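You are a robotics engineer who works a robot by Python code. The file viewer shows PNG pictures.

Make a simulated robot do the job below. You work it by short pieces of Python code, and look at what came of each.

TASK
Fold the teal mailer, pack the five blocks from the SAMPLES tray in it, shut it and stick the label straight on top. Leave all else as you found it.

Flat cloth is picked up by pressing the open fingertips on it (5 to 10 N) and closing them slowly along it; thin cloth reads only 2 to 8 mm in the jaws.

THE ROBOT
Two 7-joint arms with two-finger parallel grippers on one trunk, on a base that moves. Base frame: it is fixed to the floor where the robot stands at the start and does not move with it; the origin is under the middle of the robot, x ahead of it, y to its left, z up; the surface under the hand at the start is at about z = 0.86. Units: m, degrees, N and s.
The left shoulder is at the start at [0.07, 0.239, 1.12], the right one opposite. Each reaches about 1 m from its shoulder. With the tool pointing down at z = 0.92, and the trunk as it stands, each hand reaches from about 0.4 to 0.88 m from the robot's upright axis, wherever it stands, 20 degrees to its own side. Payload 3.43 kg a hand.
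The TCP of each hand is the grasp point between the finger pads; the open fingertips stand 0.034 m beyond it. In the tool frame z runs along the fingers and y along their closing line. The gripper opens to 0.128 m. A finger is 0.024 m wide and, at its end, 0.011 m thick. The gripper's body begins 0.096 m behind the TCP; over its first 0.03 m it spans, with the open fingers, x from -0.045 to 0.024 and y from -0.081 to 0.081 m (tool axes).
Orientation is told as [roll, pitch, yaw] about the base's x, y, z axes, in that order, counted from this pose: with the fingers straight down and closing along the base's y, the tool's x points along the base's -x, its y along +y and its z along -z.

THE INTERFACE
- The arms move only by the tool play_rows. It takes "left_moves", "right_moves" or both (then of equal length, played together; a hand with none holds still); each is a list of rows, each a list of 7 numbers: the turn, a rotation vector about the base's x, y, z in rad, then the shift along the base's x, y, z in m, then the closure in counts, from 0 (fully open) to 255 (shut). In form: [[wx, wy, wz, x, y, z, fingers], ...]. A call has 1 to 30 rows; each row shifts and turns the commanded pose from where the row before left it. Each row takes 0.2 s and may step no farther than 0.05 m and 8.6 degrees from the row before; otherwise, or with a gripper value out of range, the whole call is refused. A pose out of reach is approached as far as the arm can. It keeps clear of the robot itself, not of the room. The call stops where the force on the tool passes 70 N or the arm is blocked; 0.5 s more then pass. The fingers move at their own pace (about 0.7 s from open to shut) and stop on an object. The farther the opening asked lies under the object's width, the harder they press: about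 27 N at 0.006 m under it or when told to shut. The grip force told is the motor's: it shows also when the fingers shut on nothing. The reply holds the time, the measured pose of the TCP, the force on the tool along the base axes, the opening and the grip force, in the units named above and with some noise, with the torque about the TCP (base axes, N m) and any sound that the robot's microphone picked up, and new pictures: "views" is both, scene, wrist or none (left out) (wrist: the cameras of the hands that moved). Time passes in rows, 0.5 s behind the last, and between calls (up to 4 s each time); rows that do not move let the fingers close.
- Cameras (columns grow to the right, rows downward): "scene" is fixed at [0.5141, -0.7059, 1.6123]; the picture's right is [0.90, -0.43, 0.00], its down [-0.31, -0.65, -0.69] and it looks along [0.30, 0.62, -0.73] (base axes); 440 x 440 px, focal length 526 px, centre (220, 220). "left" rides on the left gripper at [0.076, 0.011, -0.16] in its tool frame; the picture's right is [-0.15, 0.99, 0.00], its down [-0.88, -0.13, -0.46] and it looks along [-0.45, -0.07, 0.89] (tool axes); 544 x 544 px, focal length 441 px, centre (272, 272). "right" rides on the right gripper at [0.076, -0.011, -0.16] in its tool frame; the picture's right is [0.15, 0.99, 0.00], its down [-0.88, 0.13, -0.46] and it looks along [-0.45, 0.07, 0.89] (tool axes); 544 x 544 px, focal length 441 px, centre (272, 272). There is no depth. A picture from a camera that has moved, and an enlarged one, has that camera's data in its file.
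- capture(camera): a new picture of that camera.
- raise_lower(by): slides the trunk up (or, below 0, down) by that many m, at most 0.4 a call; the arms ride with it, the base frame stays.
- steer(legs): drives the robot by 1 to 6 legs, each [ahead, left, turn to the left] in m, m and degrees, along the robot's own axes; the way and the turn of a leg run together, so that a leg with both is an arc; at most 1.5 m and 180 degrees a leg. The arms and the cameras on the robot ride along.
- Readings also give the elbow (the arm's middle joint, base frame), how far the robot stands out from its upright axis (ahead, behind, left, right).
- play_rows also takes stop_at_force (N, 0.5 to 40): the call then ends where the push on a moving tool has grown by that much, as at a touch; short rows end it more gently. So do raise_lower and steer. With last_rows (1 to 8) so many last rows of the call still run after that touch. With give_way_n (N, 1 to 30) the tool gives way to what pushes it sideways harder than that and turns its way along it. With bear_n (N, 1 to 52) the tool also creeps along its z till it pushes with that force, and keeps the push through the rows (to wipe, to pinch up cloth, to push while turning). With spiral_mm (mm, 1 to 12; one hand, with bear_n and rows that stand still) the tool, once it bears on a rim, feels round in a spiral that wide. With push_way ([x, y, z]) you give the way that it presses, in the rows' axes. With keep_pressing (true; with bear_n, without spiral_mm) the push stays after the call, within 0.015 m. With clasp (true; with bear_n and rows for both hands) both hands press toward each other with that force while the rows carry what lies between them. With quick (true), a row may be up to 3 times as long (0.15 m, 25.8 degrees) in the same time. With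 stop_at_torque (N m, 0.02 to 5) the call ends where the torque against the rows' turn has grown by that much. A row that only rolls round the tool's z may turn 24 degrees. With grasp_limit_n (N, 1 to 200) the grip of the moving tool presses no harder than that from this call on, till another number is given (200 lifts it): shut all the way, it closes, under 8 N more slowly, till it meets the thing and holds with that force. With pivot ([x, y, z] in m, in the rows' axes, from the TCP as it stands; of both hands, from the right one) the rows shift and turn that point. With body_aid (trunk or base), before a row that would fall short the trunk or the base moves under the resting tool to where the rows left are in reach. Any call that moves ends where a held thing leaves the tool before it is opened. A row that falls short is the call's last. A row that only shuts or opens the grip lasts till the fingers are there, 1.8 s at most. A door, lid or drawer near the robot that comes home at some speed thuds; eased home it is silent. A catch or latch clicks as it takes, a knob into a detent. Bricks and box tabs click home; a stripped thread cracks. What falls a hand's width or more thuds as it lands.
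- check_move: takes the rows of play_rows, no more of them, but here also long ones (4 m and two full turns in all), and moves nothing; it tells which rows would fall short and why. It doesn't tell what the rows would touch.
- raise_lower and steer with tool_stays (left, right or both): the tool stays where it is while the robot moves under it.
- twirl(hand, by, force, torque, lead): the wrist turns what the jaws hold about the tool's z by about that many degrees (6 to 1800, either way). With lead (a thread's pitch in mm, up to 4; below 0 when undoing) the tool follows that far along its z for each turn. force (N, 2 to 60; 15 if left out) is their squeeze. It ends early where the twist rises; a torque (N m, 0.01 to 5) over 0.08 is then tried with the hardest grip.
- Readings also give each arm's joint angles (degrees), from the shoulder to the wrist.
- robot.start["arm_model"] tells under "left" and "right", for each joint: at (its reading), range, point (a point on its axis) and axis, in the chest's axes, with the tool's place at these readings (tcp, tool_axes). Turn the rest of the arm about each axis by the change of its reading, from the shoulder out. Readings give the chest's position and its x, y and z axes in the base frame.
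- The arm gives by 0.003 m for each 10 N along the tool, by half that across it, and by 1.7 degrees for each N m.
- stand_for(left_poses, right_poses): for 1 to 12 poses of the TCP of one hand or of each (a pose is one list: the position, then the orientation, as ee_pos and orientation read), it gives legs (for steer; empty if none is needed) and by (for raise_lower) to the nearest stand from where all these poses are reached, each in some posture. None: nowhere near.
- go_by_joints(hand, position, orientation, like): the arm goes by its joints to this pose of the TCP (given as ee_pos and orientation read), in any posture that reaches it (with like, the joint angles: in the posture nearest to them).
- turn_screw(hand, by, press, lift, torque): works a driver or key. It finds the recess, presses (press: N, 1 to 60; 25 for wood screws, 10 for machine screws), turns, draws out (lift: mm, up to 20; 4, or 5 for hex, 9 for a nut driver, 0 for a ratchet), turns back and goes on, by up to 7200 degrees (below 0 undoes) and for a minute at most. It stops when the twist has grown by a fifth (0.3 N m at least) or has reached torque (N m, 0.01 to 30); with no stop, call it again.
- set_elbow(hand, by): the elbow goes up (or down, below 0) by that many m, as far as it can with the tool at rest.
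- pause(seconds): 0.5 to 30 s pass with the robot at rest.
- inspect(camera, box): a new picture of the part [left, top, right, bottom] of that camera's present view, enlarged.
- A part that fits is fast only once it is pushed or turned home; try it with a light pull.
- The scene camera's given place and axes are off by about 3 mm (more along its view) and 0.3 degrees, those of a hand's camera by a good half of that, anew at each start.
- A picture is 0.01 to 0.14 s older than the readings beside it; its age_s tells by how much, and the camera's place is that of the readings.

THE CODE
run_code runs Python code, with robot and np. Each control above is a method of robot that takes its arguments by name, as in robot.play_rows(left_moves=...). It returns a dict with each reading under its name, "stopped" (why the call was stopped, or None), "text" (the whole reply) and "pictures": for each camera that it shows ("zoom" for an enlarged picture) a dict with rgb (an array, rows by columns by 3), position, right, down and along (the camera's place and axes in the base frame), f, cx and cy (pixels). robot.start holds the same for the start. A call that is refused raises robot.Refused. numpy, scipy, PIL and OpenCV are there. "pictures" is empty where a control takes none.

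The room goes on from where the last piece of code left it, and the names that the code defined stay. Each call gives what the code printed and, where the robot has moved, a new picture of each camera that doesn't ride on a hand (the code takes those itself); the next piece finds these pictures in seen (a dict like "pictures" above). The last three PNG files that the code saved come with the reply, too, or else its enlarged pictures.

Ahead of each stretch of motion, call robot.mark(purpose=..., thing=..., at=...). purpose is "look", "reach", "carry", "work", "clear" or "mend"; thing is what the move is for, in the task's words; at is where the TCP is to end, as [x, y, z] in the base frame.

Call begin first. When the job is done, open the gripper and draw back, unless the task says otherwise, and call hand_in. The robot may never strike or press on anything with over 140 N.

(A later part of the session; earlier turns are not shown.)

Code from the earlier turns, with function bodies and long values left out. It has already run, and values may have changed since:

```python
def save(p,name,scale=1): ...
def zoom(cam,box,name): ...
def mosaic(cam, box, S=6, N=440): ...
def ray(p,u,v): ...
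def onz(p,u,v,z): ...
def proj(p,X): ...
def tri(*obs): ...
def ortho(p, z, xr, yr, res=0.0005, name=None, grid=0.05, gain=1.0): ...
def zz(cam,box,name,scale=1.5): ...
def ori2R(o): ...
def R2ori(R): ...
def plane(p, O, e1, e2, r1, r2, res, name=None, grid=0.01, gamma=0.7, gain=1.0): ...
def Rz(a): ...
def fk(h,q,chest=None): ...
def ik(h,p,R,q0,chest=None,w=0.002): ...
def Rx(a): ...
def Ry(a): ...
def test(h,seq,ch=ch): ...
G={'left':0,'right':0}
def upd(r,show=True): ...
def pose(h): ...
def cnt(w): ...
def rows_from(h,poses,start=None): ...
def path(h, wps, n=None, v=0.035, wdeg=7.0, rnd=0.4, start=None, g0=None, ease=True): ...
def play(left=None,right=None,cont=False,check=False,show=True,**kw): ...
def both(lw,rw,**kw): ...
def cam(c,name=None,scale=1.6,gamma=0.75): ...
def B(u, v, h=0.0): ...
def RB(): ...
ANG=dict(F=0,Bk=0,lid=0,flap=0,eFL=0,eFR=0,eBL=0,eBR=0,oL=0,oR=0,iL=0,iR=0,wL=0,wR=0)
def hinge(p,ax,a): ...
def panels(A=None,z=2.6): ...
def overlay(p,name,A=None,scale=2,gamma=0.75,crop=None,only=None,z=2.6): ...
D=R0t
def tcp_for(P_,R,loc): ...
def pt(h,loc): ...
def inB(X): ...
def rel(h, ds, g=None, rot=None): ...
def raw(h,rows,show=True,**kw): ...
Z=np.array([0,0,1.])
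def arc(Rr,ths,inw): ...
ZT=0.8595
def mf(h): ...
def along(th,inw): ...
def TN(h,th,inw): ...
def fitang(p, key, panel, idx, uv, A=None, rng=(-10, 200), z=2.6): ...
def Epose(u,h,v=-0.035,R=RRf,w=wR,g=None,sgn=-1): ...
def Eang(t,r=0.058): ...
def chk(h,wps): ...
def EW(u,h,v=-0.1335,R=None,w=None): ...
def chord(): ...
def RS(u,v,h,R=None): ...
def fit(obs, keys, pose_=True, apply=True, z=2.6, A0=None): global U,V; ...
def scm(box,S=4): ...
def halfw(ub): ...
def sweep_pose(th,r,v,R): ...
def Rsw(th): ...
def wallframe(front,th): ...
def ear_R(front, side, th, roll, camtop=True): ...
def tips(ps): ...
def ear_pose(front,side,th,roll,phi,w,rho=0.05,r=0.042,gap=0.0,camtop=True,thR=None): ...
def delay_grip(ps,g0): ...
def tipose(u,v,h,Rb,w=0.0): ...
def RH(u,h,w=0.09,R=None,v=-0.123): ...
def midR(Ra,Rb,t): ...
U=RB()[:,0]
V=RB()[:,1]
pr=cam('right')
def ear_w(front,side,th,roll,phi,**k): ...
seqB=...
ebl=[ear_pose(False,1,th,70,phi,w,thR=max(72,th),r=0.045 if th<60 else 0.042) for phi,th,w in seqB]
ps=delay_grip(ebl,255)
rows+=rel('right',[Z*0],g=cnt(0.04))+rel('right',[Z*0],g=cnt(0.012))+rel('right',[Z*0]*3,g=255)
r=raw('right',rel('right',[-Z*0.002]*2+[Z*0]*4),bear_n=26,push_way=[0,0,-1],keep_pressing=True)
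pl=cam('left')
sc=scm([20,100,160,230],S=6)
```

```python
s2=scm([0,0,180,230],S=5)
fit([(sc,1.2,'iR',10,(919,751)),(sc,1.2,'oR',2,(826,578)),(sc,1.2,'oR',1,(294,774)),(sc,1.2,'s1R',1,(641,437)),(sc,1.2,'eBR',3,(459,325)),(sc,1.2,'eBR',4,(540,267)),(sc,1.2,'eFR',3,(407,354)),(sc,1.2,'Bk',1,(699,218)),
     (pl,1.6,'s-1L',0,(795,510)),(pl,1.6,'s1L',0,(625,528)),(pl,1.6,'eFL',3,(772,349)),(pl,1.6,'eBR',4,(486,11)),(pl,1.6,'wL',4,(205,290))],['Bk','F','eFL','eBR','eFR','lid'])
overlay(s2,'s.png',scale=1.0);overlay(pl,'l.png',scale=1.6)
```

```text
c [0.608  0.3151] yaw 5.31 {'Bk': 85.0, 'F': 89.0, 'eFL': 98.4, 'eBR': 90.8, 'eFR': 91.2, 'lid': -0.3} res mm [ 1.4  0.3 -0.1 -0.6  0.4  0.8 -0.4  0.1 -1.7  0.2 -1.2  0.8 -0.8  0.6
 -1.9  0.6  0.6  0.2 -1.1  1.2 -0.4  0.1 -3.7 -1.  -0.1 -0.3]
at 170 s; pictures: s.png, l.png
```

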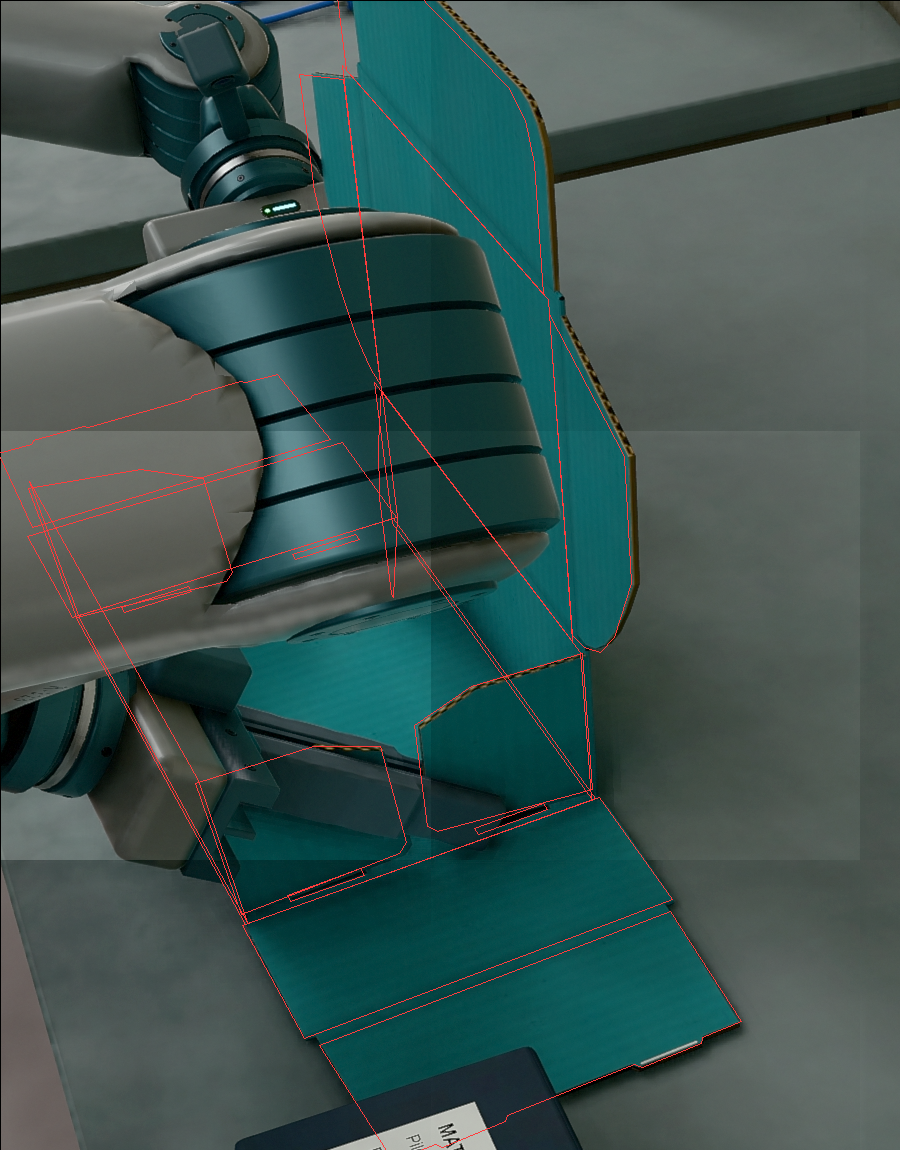

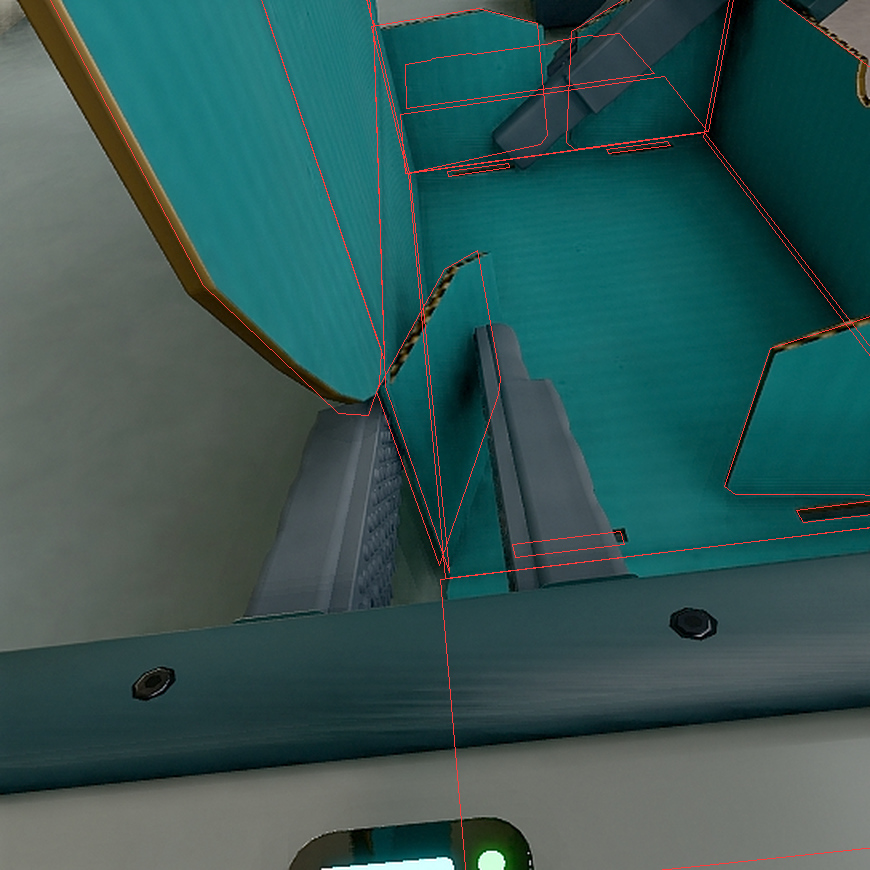

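```python
ANG.update(Bk=84.5,lid=0,eBR=90,eFR=90)
GP=np.array([[x,y,z] for x in(-0.045,0.024) for y in(-0.081,0.081) for z in(-0.096,-0.16)]+[[x,y,z] for x in(0.05,0.115) for y in(-0.035,0.035) for z in(-0.145,-0.205)]+[[x,y,z] for x in(-0.05,0.05) for y in(-0.05,0.05) for z in(-0.29,)])
def lowest(ps):
    out=[]
    for p,R,g in ps:
        w=0.128*(1-g/255);Fp=np.array([[x,y*(w/2+0.011),0.034] for x in(-0.012,0.012) for y in(-1,1)])
        out.append(((GP@R.T+p)[:,2].min()-ZT,(Fp@R.T+p)[:,2].min()-ZT))
    o=np.array(out);return 'lowest body %.3f, tips %.3f'%tuple(o.min(0))
def side_R(side,roll): return RB()@Rx(-side*roll)@D
def sidepose(side,v,h,roll,w=0.0,u=0.008,edge='back'):
    # places the inner finger's tip edge (back or pad side) at (u, side*v, h)
    R=side_R(side,roll);off=w/2+(0.011 if edge=='back' else 0.0)
    return (tcp_for(B(u,side*v,h),R,[0,-side*off,0.034]),R,cnt(w))
e3=[ear_pose(False,1,84.5,70,phi,w,thR=86) for phi,w in [(145,0.038),(128,0.054),(110,0.066),(93,0.072),(76,0.072)]]
e3=[(p+U*0.002,R,g) for p,R,g in e3]
Rs_b=Rx(-35)@D;Rb0=ear_R(False,1,86,70)
wp=[tipose(0.06,0.205,0.06,midR(Rb0,Rs_b,0.15),0.05),tipose(0.025,0.285,0.06,midR(Rb0,Rs_b,0.8),0.0),sidepose(1,0.300,0.019,35)]
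ap=e3+path('left',wp,start=e3[-1][:2],g0=e3[-1][2],v=0.03,wdeg=8)
print(len(ap),lowest(ap))
robot.mark(purpose='reach',thing='teal mailer (left side panel)',at=ap[-1][0].tolist())
r=play(left=ap,cont=True,check=True)
if 'every row' in r['text']:
    r=play(left=ap,cont=True)
    ANG['eBL']=88
    pl=cam('left');overlay(pl,'l.png',scale=1.6)
    pr=cam('right');overlay(pr,'r.png',scale=1.6)
```

```text
20 lowest body 0.041, tips 0.006
CHECK 20 rows: every row is in reach
t 175.1 stopped: None | left joints allow a turn about the tool's z of: [180.0, -160.0]
  L [0.5863, 0.6415, 0.8981] [-35.2, 0.0, 5.3] F [-0.3, -0.3, 0.3] M [-0.04, -0.01, 0.04] w 0.0 g 21.0 elb [0.24, 0.82, 1.17] q [39, 78, -52, 95, 115, -70, 9]
  R [0.6207, 0.195, 0.8939] [0.3, -53.4, 4.3] F [-1.8, 0.9, 19.7] M [-0.01, -1.27, 0.16] w 0.003 g 26.9 elb [0.59, -0.06, 1.22] q [90, 2, -129, 125, -156, 96, -44]
at 175 s; pictures: scene, l.png, r.png
```

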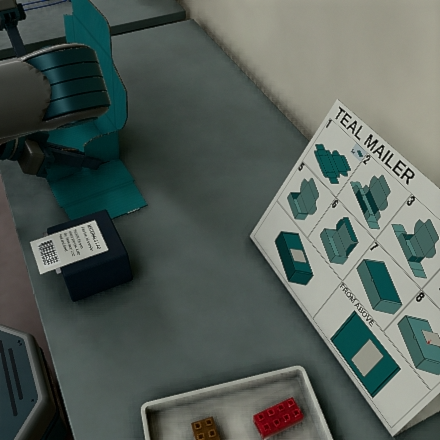

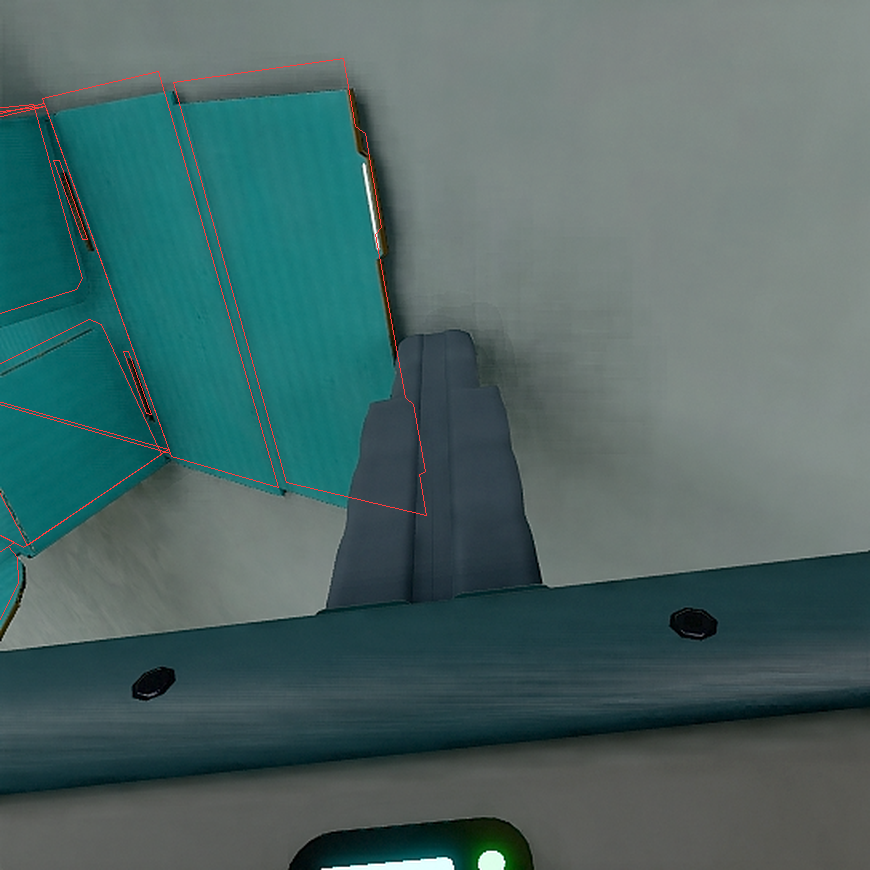

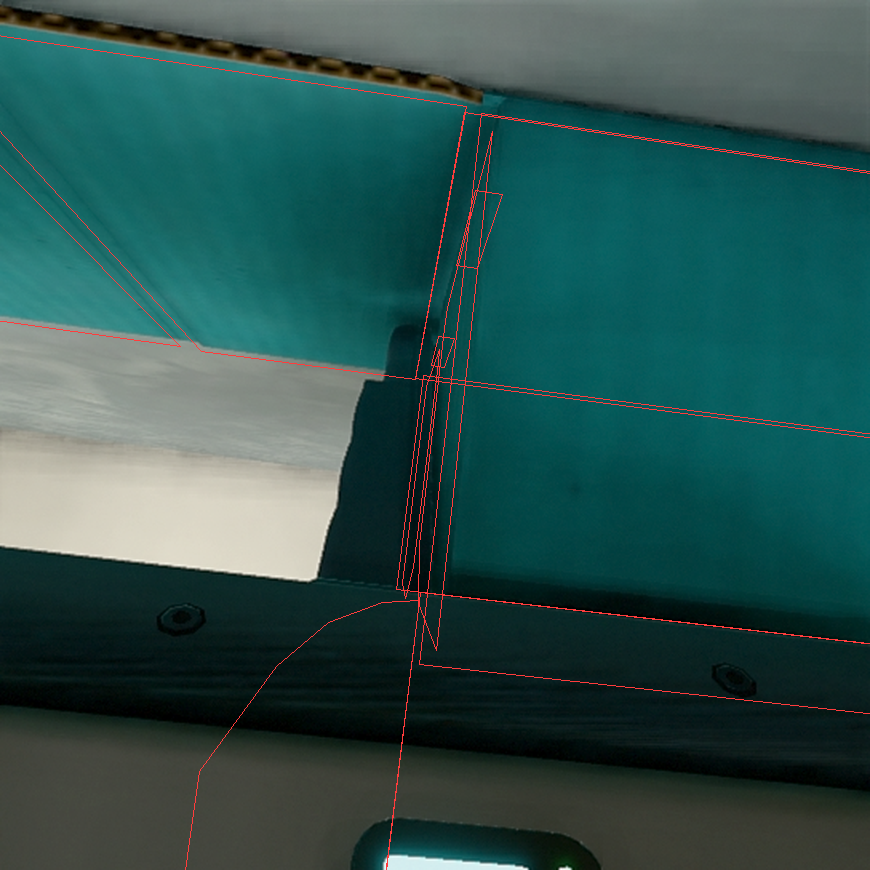

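```python
lz=mosaic('left',[0,30,280,380],S=3,N=544)
sc=scm([20,100,160,230],S=6)
fit([(pl,1.6,'iL',1,(348,88)),(pl,1.6,'oL',1,(163,92)),(pl,1.6,'oL',2,(283,491)),(pl,1.6,'iL',0,(178,104)),(pl,1.6,'s-1L',3,(93,248)),(pl,1.6,'s1L',2,(153,419)),(pr,1.6,'oR',0,(483,103)),(pr,1.6,'oR',2,(182,341))],['oL'])
overlay(lz,'l.png',scale=1.2);overlay(sc,'s.png',scale=1.2)
```

```text
c [0.6079 0.3136] yaw 3.73 {'oL': -0.0} res mm [ 0.9  0.7  0.9 -0.8 -3.1  2.5  1.1 -1.  -1.4 -0.3 -1.3  0.5 -1.2 -1.8
  2.1  2. ]
at 175 s; pictures: l.png, s.png
```

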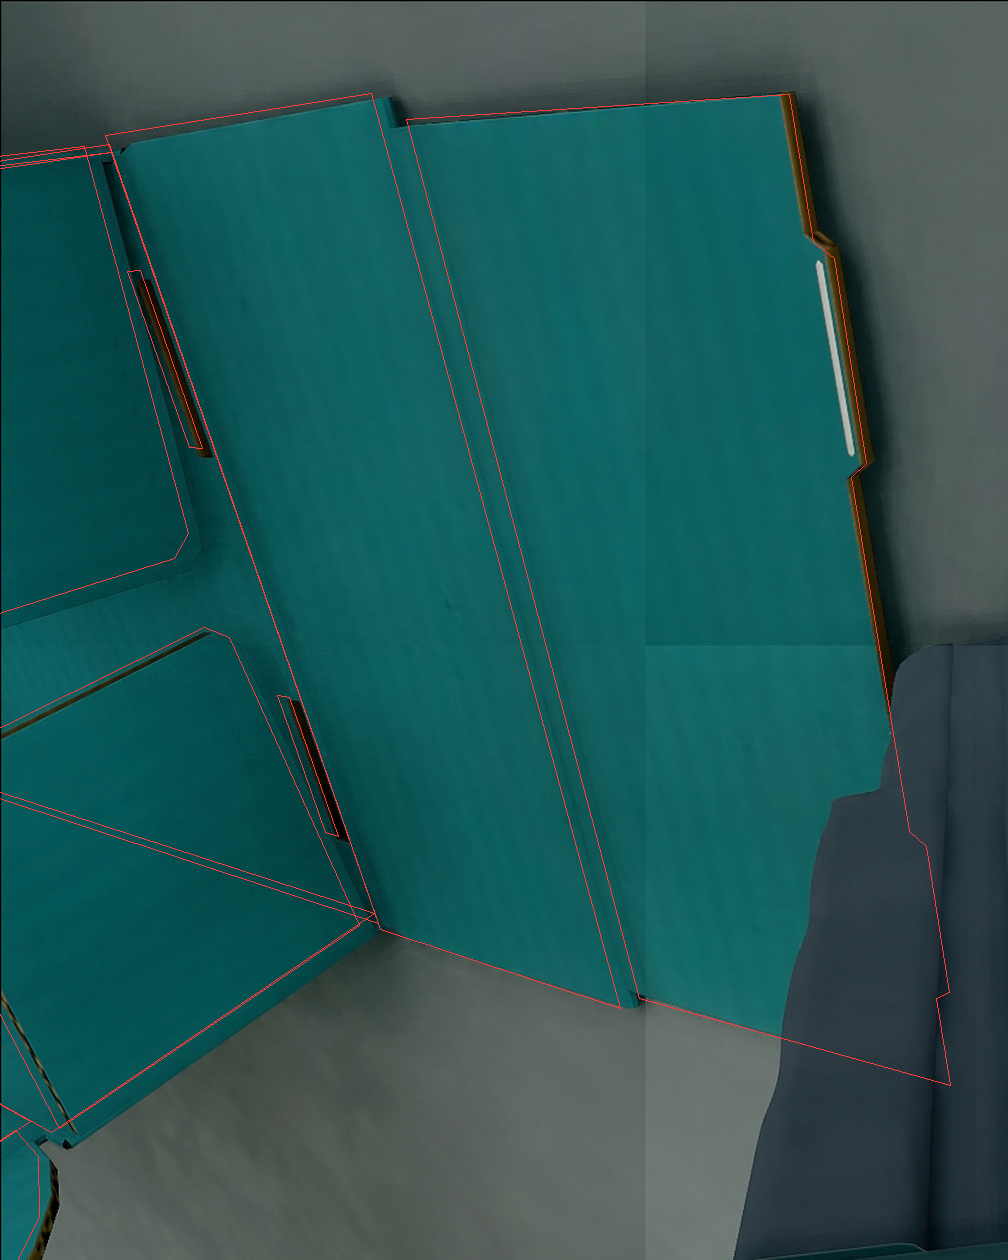

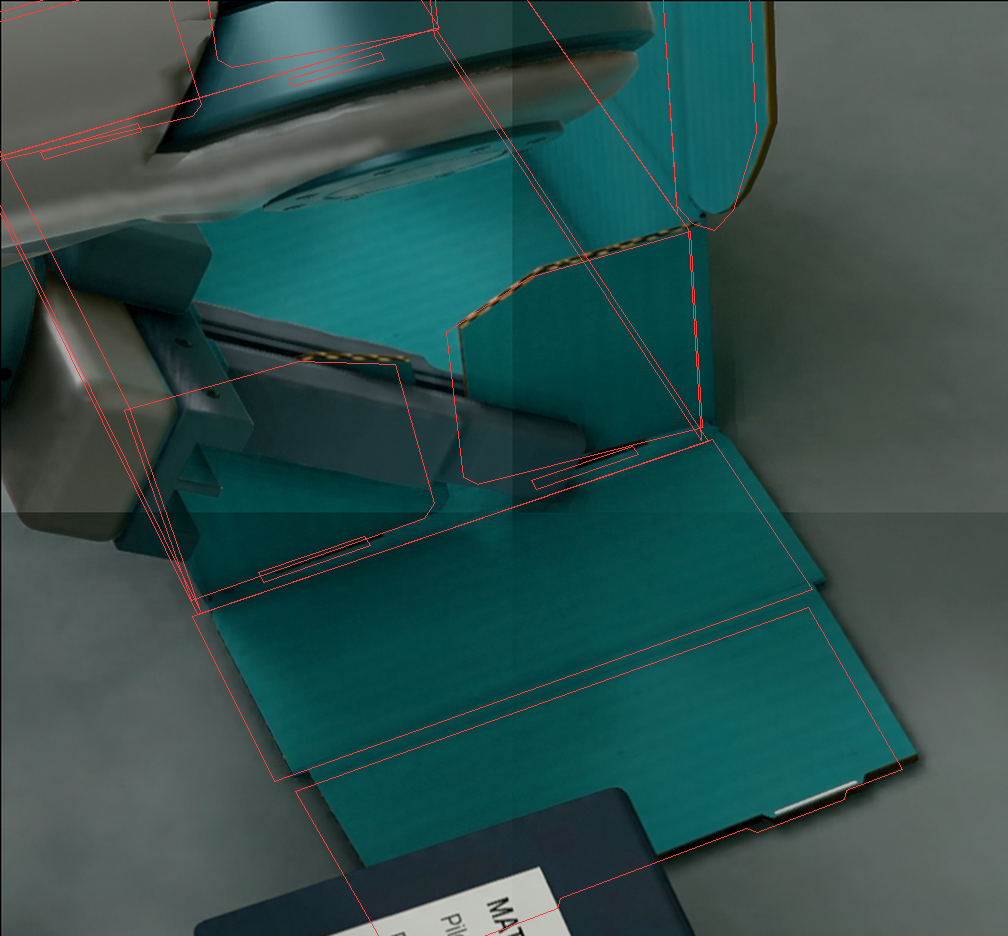

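```python
fit([(lz,1.2,'iL',1,(780,95)),(lz,1.2,'iL',5,(847,477)),(lz,1.2,'oL',2,(625,1005)),(lz,1.2,'iL',0,(410,127)),(lz,1.2,'s-1L',3,(213,455)),(lz,1.2,'s-1L',2,(150,279)),(lz,1.2,'s1L',2,(349,840)),(lz,1.2,'s1L',3,(302,702)),
     (sc,1.2,'iR',10,(917,755)),(sc,1.2,'oR',2,(824,581)),(sc,1.2,'oR',1,(294,774)),(sc,1.2,'s1R',1,(641,438)),(sc,1.2,'eBR',3,(459,325)),(sc,1.2,'eBR',4,(540,267)),(sc,1.2,'eFR',3,(409,356))],['oL','iL','Bk','F'])
fit([(lz,1.2,'eFL',1,(200,548)),(lz,1.2,'eFL',2,(190,571)),(lz,1.2,'eBL',2,(213,633)),(lz,1.2,'eBL',(2,3),(0,739))],['eFL','eBL'],pose_=False,z=0.0)
overlay(lz,'l.png',scale=1.2)
```

```text
c [0.6104 0.3157] yaw 4.39 {'oL': 0.2, 'iL': 1.7, 'Bk': 84.4, 'F': 89.2} res mm [-0.  -0.6  0.   0.3  1.2  1.8 -0.1 -1.  -0.7  0.  -0.6 -0.2 -0.3  0.9
 -0.8  0.7  0.4  0.3  0.1 -0.7 -0.9 -0.   0.4 -0.1 -0.4 -0.4  0.3  0.5
 -0.3  0.5]
c [0.6104 0.3157] yaw 4.39 {'eFL': 98.7, 'eBL': 90.0} res mm [ 0.7 -1.2 -0.  -0.7 -0.3  0.5  0.3]
at 175 s; pictures: l.png
```

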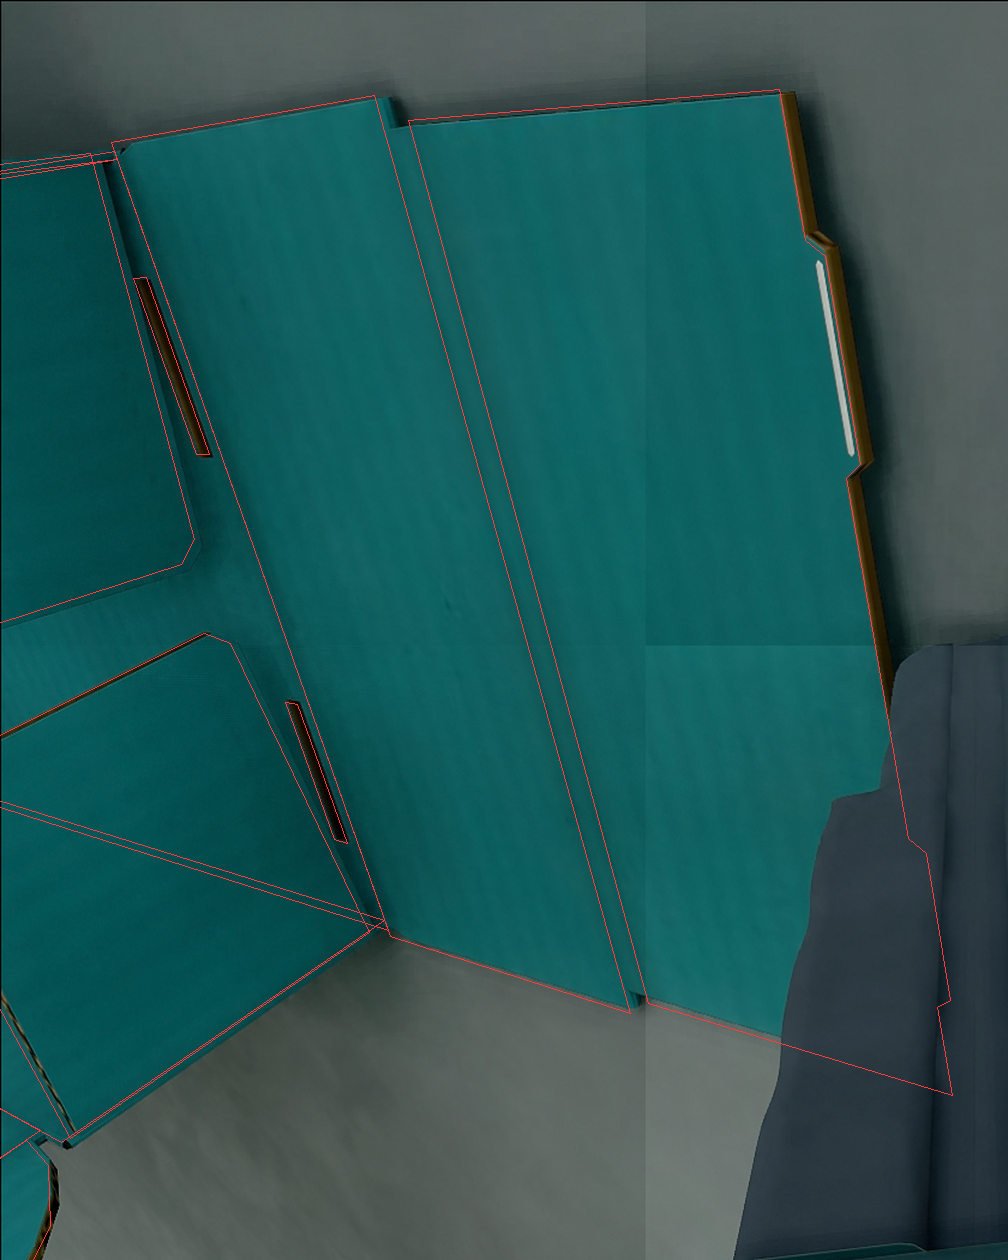

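```python
piv=B(0.02,-0.128,0.001)-pose('right')[0]
robot.mark(purpose='work',thing='teal mailer (tip it to raise the left panel)',at=pose('right')[0].tolist())
rows=[[*(U*np.radians(a)),0,0,0,255] for a in(1.5,2.0,1.5,0,0)]
r=raw('right',rows,pivot=piv.tolist(),bear_n=16,push_way=[0,0,-1],keep_pressing=True)
pl=cam('left');overlay(pl,'l.png',scale=1.6)
```

```text
t 176.3 stopped: None | right joints allow a turn about the tool's z of: [230.0, -150.0]
  L [0.5866, 0.6416, 0.8981] [-35.2, 0.1, 5.3] F [-0.2, 0.0, 0.6] M [0.01, 0.02, 0.0] w 0.0 g 20.9 elb [0.24, 0.82, 1.17] q [39, 79, -52, 95, 115, -70, 9]
  R [0.621, 0.1917, 0.8925] [8.5, -53.2, -2.4] F [0.6, 1.9, 11.6] M [-0.12, -0.86, 0.13] w 0.0025 g 26.9 elb [0.59, -0.08, 1.21] q [90, 4, -129, 127, -160, 94, -41]
at 176 s; pictures: scene, l.png
```

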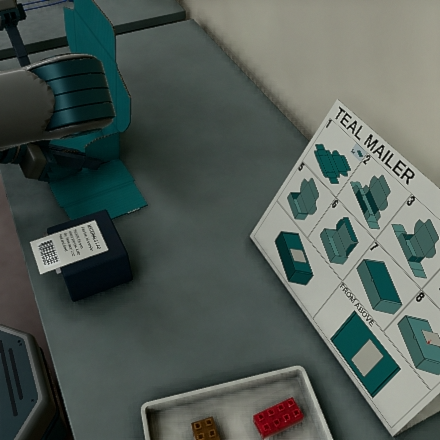

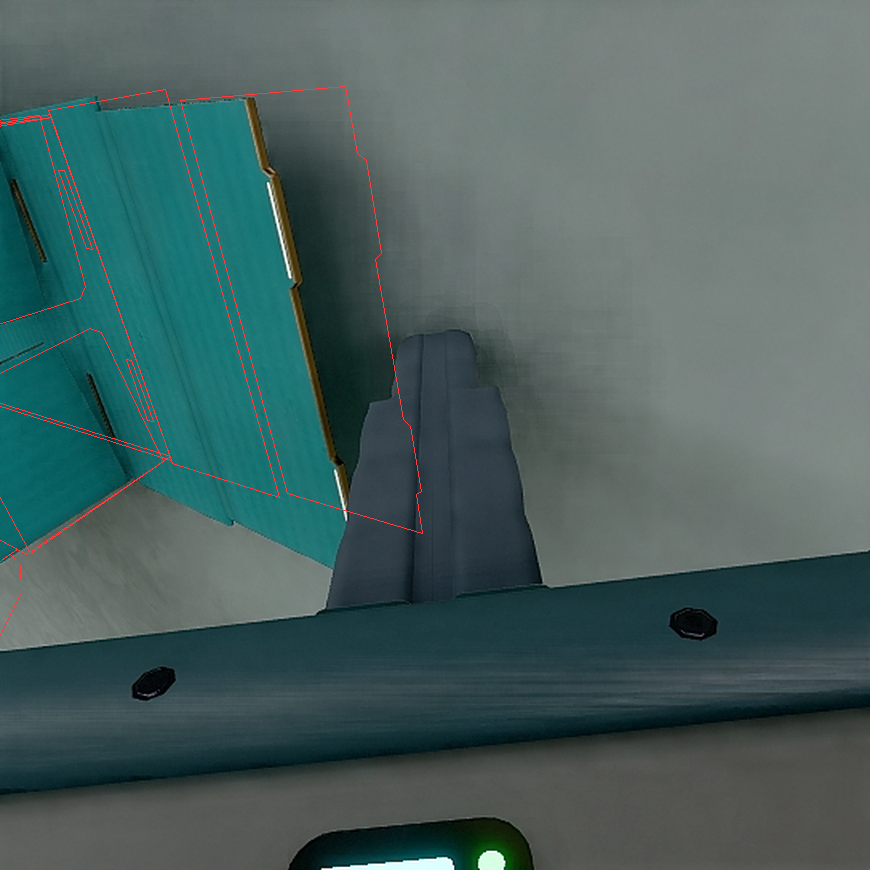

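```python
tg=sidepose(1,0.2705,0.0165,35,u=0.004)
robot.mark(purpose='reach',thing='teal mailer (under the left side panel)',at=tg[0].tolist())
r=play(left=path('left',[tg],n=4))
piv=B(0.02,-0.128,0.001)-pose('right')[0]
robot.mark(purpose='work',thing='teal mailer (set it flat, hold it)',at=pose('right')[0].tolist())
rows=[[*(-U*np.radians(a)),0,0,0,255] for a in(1.5,2.0,1.7,0.3,0,0)]
r=raw('right',rows,pivot=piv.tolist(),bear_n=24,push_way=[0,0,-1],keep_pressing=True)
pl=cam('left');overlay(pl,'l.png',dict(oL=8,iL=8),scale=1.6)
```

```text
t 177.9 stopped: None | left joints allow a turn about the tool's z of: [180.0, -160.0]
  L [0.5919, 0.6146, 0.8986] [-35.1, 0.0, 4.3] F [-0.5, -0.2, 0.8] M [0.0, 0.01, 0.02] w 0.0 g 21.0 elb [0.25, 0.82, 1.16] q [40, 77, -52, 98, 113, -70, 13]
  R [0.621, 0.1918, 0.8926] [8.4, -53.2, -2.4] F [1.1, 1.5, 11.9] M [-0.11, -0.8, 0.16] w 0.0025 g 27.2 elb [0.59, -0.08, 1.21] q [90, 4, -129, 127, -160, 94, -41]
t 179.2 stopped: None | right joints allow a turn about the tool's z of: [230.0, -150.0]
  L [0.5917, 0.6146, 0.8988] [-35.1, 0.0, 4.3] F [1.5, 0.1, 0.3] M [-0.02, -0.02, -0.02] w 0.0 g 20.7 elb [0.26, 0.82, 1.16] q [40, 77, -52, 98, 113, -70, 13]
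  R [0.6207, 0.194, 0.8932] [0.2, -53.7, 4.3] F [-0.4, -0.2, 21.5] M [0.11, -1.48, 0.06] w 0.0026 g 26.8 elb [0.59, -0.06, 1.22] q [90, 2, -129, 125, -156, 96, -44]
at 179 s; pictures: scene, l.png
```

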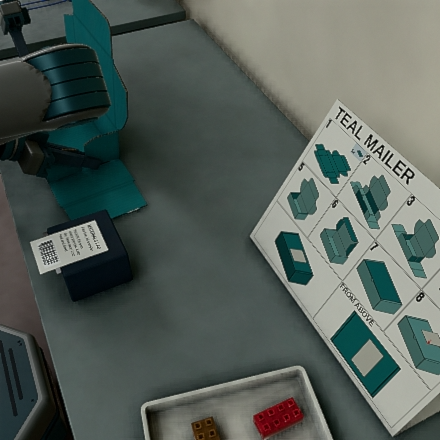

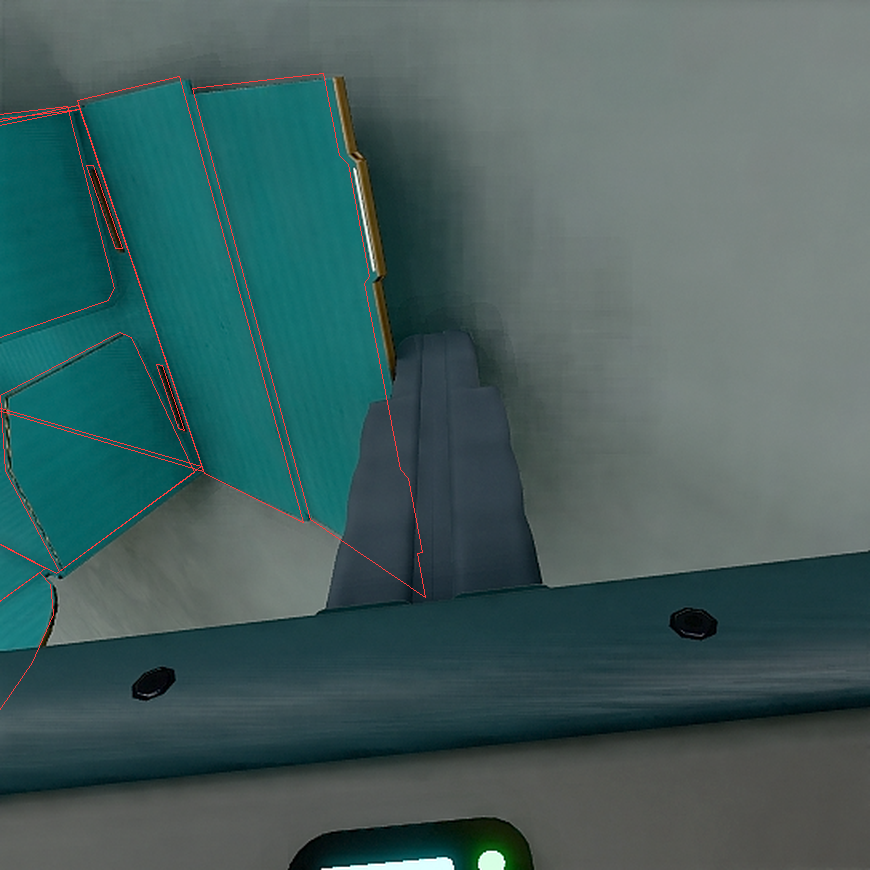

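```python
def chordpose(side,th,s_,roll,u=0.004,Rc=0.159):
    a=np.radians(th);b=np.radians(roll)
    v=0.126+Rc*np.cos(a)+0.0013*np.sin(a);h=0.0013+Rc*np.sin(a)-0.0013*np.cos(a)
    return sidepose(side,v-s_*np.sin(b),h-s_*np.cos(b),roll,u=u)
def innerpose(side,psi,w,rho=0.045,u=0.004,dv=0.0):
    # rho: radius of the pad's tip edge along the inner wall
    a=np.radians(psi);P2=np.array([0.126,0.0793])+0.0065*np.array([-np.sin(a/2),np.cos(a/2)])
    d=np.array([-np.sin(a),np.cos(a)]);m=np.array([np.cos(a),np.sin(a)])
    C=P2+rho*d+0.0013*m
    if psi<90: C=C+m*0.011*np.cos(a)
    return sidepose(side,C[0]+dv,C[1],0,w=w,u=u,edge='pad')
sw=[chordpose(1,t,s_,ro) for t,s_,ro in [(13,0.018,35),(17,0.018,35),(22,0.018,34),(28,0.018,32),(35,0.019,28),(43,0.020,23),(51,0.021,18),(59,0.022,13),(67,0.023,8),(75,0.024,3),(82,0.025,0)]]
sw+=[innerpose(1,2,0.0,rho=0.050),innerpose(1,18,0.0,rho=0.049),innerpose(1,33,0.0,rho=0.048),innerpose(1,45,0.0,rho=0.047)]
print([inB(p+R@[0,-0.011,0.034]).round(3).tolist() for p,R,g in sw])
robot.mark(purpose='work',thing='teal mailer (fold the left side wall up)',at=sw[-1][0].tolist())
r=play(left=sw,cont=True,check=True)
if 'every row' in r['text']:
    r=play(left=sw+[sw[-1]]*2,cont=True);print(mf('left'))
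    pl=cam('left');overlay(pl,'l.png',dict(oL=90,iL=45),scale=1.6)
    sc=scm([0,0,180,230],S=5);overlay(sc,'s.png',dict(oL=90,iL=45),scale=1.0)
```

```text
[[0.004, 0.271, 0.021], [0.004, 0.268, 0.032], [0.004, 0.264, 0.045], [0.004, 0.257, 0.06], [0.004, 0.248, 0.075], [0.004, 0.235, 0.09], [0.004, 0.221, 0.104], [0.004, 0.204, 0.115], [0.004, 0.186, 0.124], [0.004, 0.167, 0.131], [0.004, 0.149, 0.134], [0.004, 0.125, 0.136], [0.004, 0.11, 0.136], [0.004, 0.096, 0.132], [0.004, 0.086, 0.125]]
CHECK 15 rows: every row is in reach
t 182.8 stopped: None | left joints allow a turn about the tool's z of: [240.0, -90.0]
  L [0.6063, 0.4136, 1.0198] [0.1, -0.3, 4.4] F [-0.3, 2.3, 0.5] M [0.14, -0.09, -0.01] w 0.0 g 21.2 elb [0.46, 0.71, 1.19] q [79, 49, -72, 121, 88, -102, 75]
  R [0.6211, 0.1937, 0.8925] [0.4, -53.5, 4.2] F [3.2, -0.5, 27.7] M [0.09, 1.39, 0.27] w 0.0026 g 26.9 elb [0.59, -0.06, 1.22] q [90, 2, -129, 125, -156, 96, -44]
[-0.76, 2.46, 0.14]
at 183 s; pictures: scene, l.png, s.png
```

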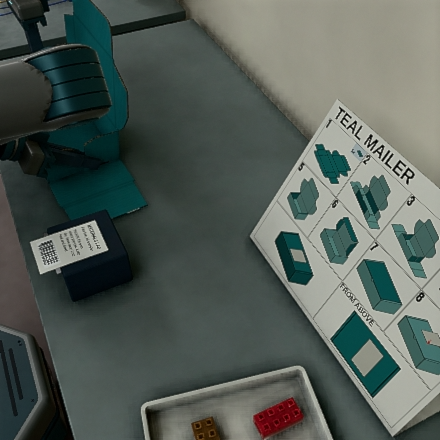

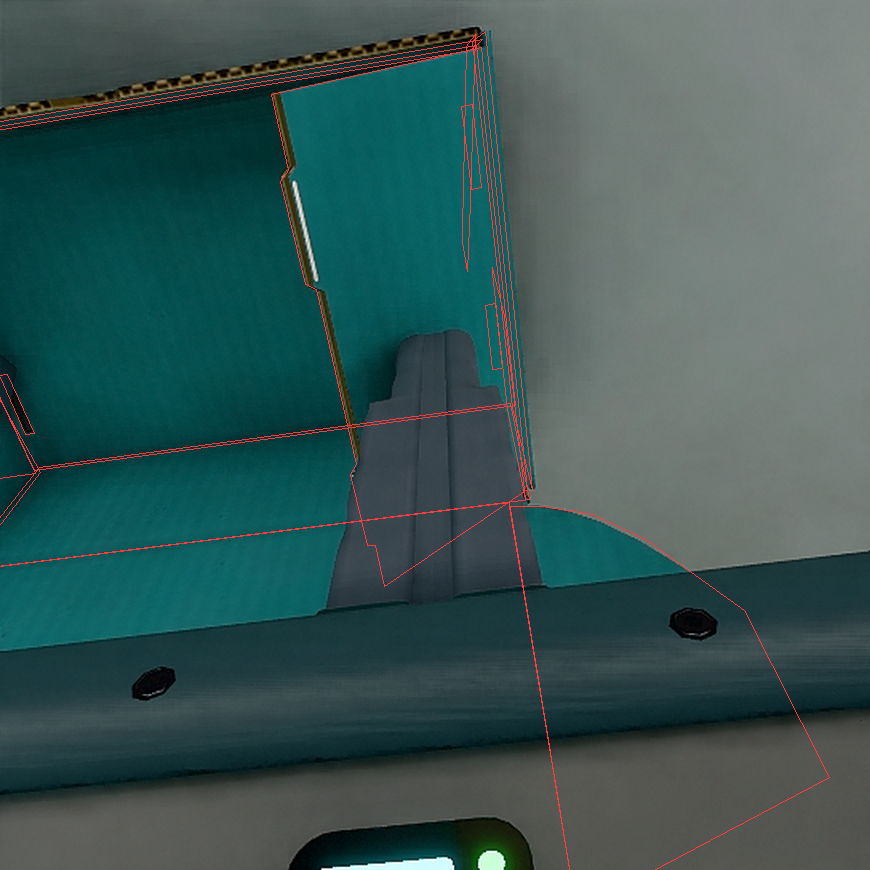

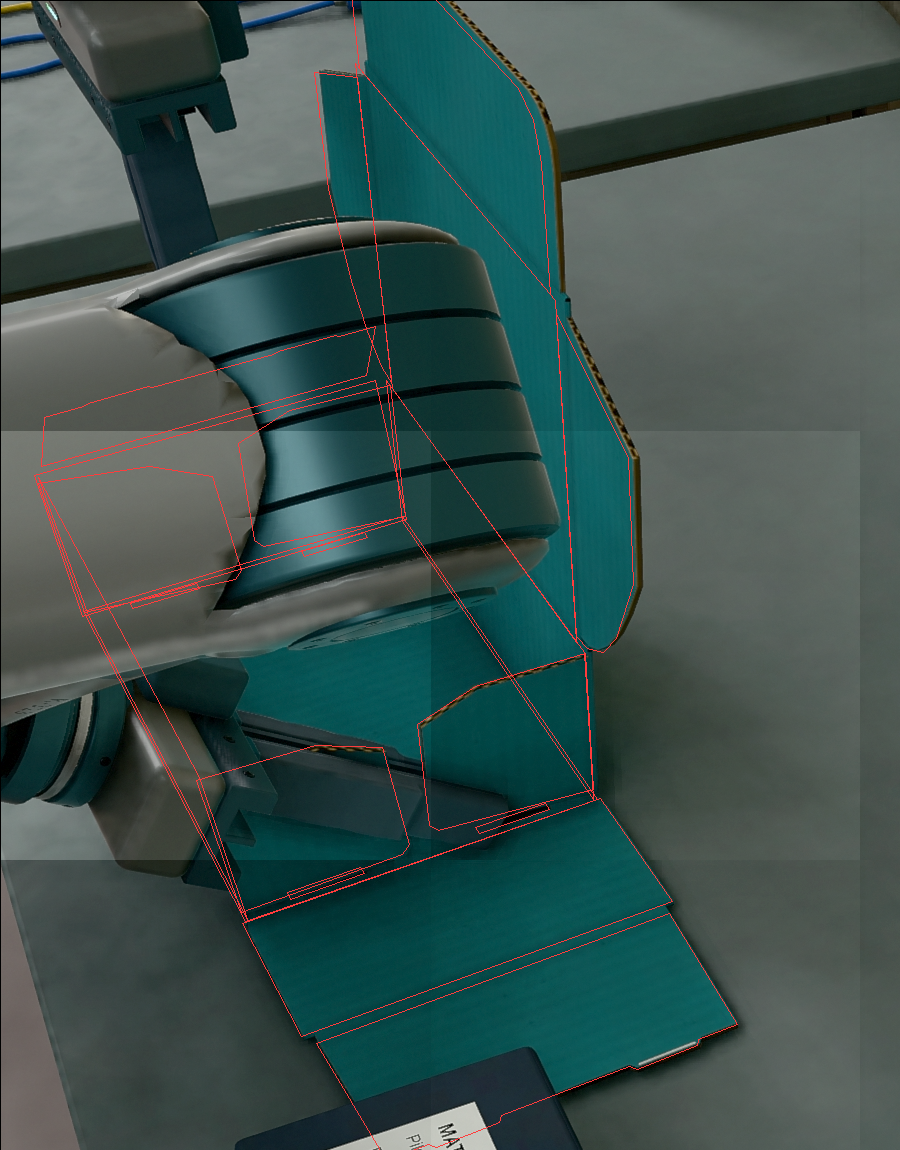

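```python
def inner_w(side,psi,rho,margin,**k):
    p,R,g=innerpose(side,psi,0.0,rho=rho,**k);v=abs(inB(p)[1]);return 0.1274+margin-v
def innerseq(side,L_,**k):
    return [innerpose(side,psi,inner_w(side,psi,rho,mg,**k) if mg is not None else w,rho=rho,**k) for psi,rho,mg,w in L_]
iq=innerseq(1,[(57,0.046,None,0.02),(70,0.045,None,0.042),(83,0.045,0.010,0),(96,0.045,0.013,0),(108,0.046,0.010,0),(120,0.047,0.006,0),(131,0.048,0.003,0),(141,0.049,0.0015,0),(150,0.050,0.001,0)])
tips(iq)
robot.mark(purpose='work',thing='teal mailer (roll the left inner wall down)',at=iq[-1][0].tolist())
ps=delay_grip(iq,255);ps+=[ps[-1]]*2
r=play(left=ps,cont=True);print(mf('left'))
pl=cam('left');overlay(pl,'l.png',dict(oL=90,iL=150),scale=1.8)
```

```text
[0.004 0.088 0.116] [0.004 0.108 0.116] wrist [0.607 0.414 1.252] 0.02
[0.004 0.082 0.105] [0.004 0.124 0.105] wrist [0.607 0.418 1.24 ] 0.042
[0.004 0.077 0.092] [0.004 0.137 0.092] wrist [0.606 0.423 1.228] 0.06
[0.004 0.076 0.08 ] [0.004 0.14  0.08 ] wrist [0.606 0.424 1.216] 0.064
[0.004 0.077 0.07 ] [0.004 0.137 0.07 ] wrist [0.606 0.423 1.206] 0.061
[0.004 0.079 0.06 ] [0.004 0.133 0.06 ] wrist [0.606 0.422 1.196] 0.054
[0.004 0.083 0.051] [0.004 0.13  0.051] wrist [0.606 0.422 1.187] 0.047
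[0.004 0.088 0.044] [0.004 0.129 0.044] wrist [0.606 0.424 1.18 ] 0.041
[0.004 0.094 0.038] [0.004 0.128 0.038] wrist [0.606 0.427 1.174] 0.035
t 185.8 stopped: None | left joints allow a turn about the tool's z of: [240.0, -100.0]
  L [0.6063, 0.4256, 0.9329] [-0.1, -0.2, 4.2] F [0.0, -0.7, 1.5] M [-0.05, 0.03, -0.02] w 0.0352 g 1.2 elb [0.44, 0.72, 1.15] q [70, 51, -75, 120, 79, -95, 71]
  R [0.6212, 0.1934, 0.8925] [0.1, -53.9, 4.1] F [-0.4, -4.2, 26.8] M [-0.02, -1.03, -0.44] w 0.0027 g 26.9 elb [0.59, -0.05, 1.22] q [90, 1, -129, 125, -155, 96, -44]
[0.3, 0.38, 1.58]
at 186 s; pictures: scene, l.png
```

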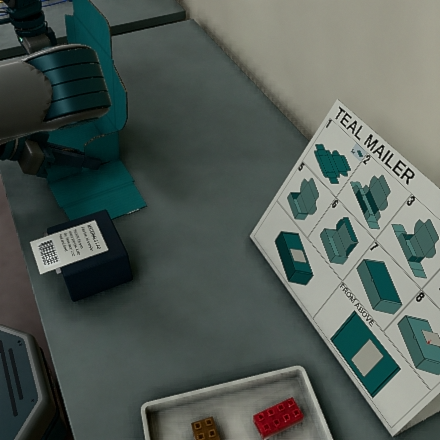

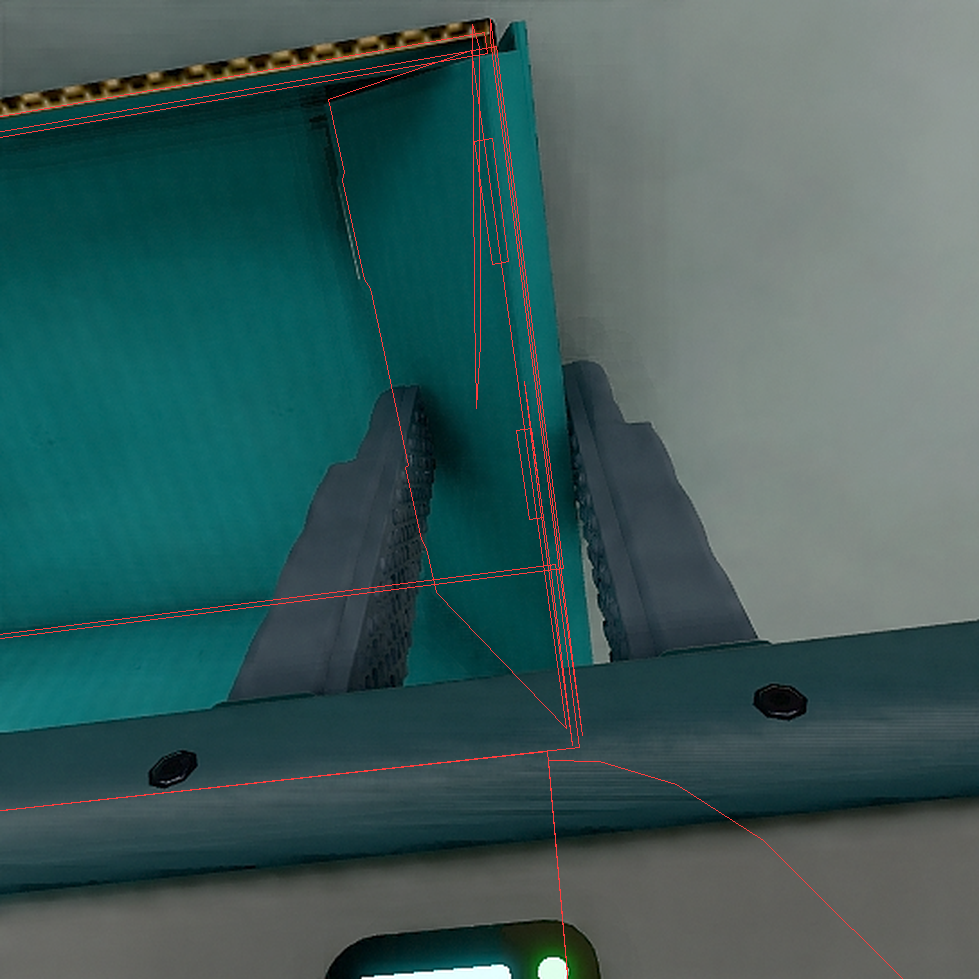

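```python
iq=innerseq(1,[(157,0.051,0.0,0),(163,0.052,0.0,0),(168,0.053,0.0,0),(172,0.053,0.0,0),(176,0.053,0.0,0)],dv=-0.002)
iq=[(p,R,g) for p,R,g in iq]
pfin=tcp_for(B(0.004,0.1208,0.027),side_R(1,0),[0,0,0.034])
# keep the outer pad 2 mm further in than the model has it
iq=[(p-V*0.001,R,cnt(0.128*(1-g/255)-0.002)) for p,R,g in iq]
tips(iq)
ps=delay_grip(iq,G['left'])+[(pfin,side_R(1,0),cnt(0.008))]*3
robot.mark(purpose='work',thing='teal mailer (press the left inner wall home)',at=pfin.tolist())
r=play(left=ps,cont=True);print(mf('left'),inB(pt('left',[0,0,0.034])))
pl=cam('left');overlay(pl,'l.png',dict(oL=90,iL=180),scale=1.8)
z=zz('left',[200,0,380,180],'z1.png')
```

```text
[0.004 0.097 0.034] [0.004 0.125 0.034] wrist [0.606 0.427 1.17 ] 0.029
[0.004 0.101 0.031] [0.004 0.125 0.031] wrist [0.606 0.429 1.166] 0.024
[0.004 0.105 0.028] [0.004 0.125 0.028] wrist [0.606 0.431 1.164] 0.02
[0.004 0.109 0.027] [0.004 0.125 0.027] wrist [0.605 0.433 1.163] 0.017
[0.004 0.113 0.027] [0.004 0.125 0.027] wrist [0.605 0.435 1.162] 0.013
t 188.1 stopped: None | left joints allow a turn about the tool's z of: [240.0, -100.0]
  L [0.6054, 0.4383, 0.9238] [0.0, -0.2, 4.3] F [-1.0, 1.2, 6.4] M [0.12, 0.01, -0.11] w 0.0087 g 19.1 elb [0.43, 0.73, 1.14] q [70, 52, -76, 119, 78, -94, 69]
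  R [0.6211, 0.1926, 0.8937] [0.0, -53.4, 4.2] F [3.5, -2.6, 22.4] M [-0.08, -0.07, 0.08] w 0.0025 g 26.8 elb [0.59, -0.05, 1.22] q [90, 2, -129, 125, -155, 96, -44]
[0.2, 0.36, 6.87] [0.00450525 0.12261157 0.03030021]
at 188 s; pictures: scene, l.png, z1.png
```

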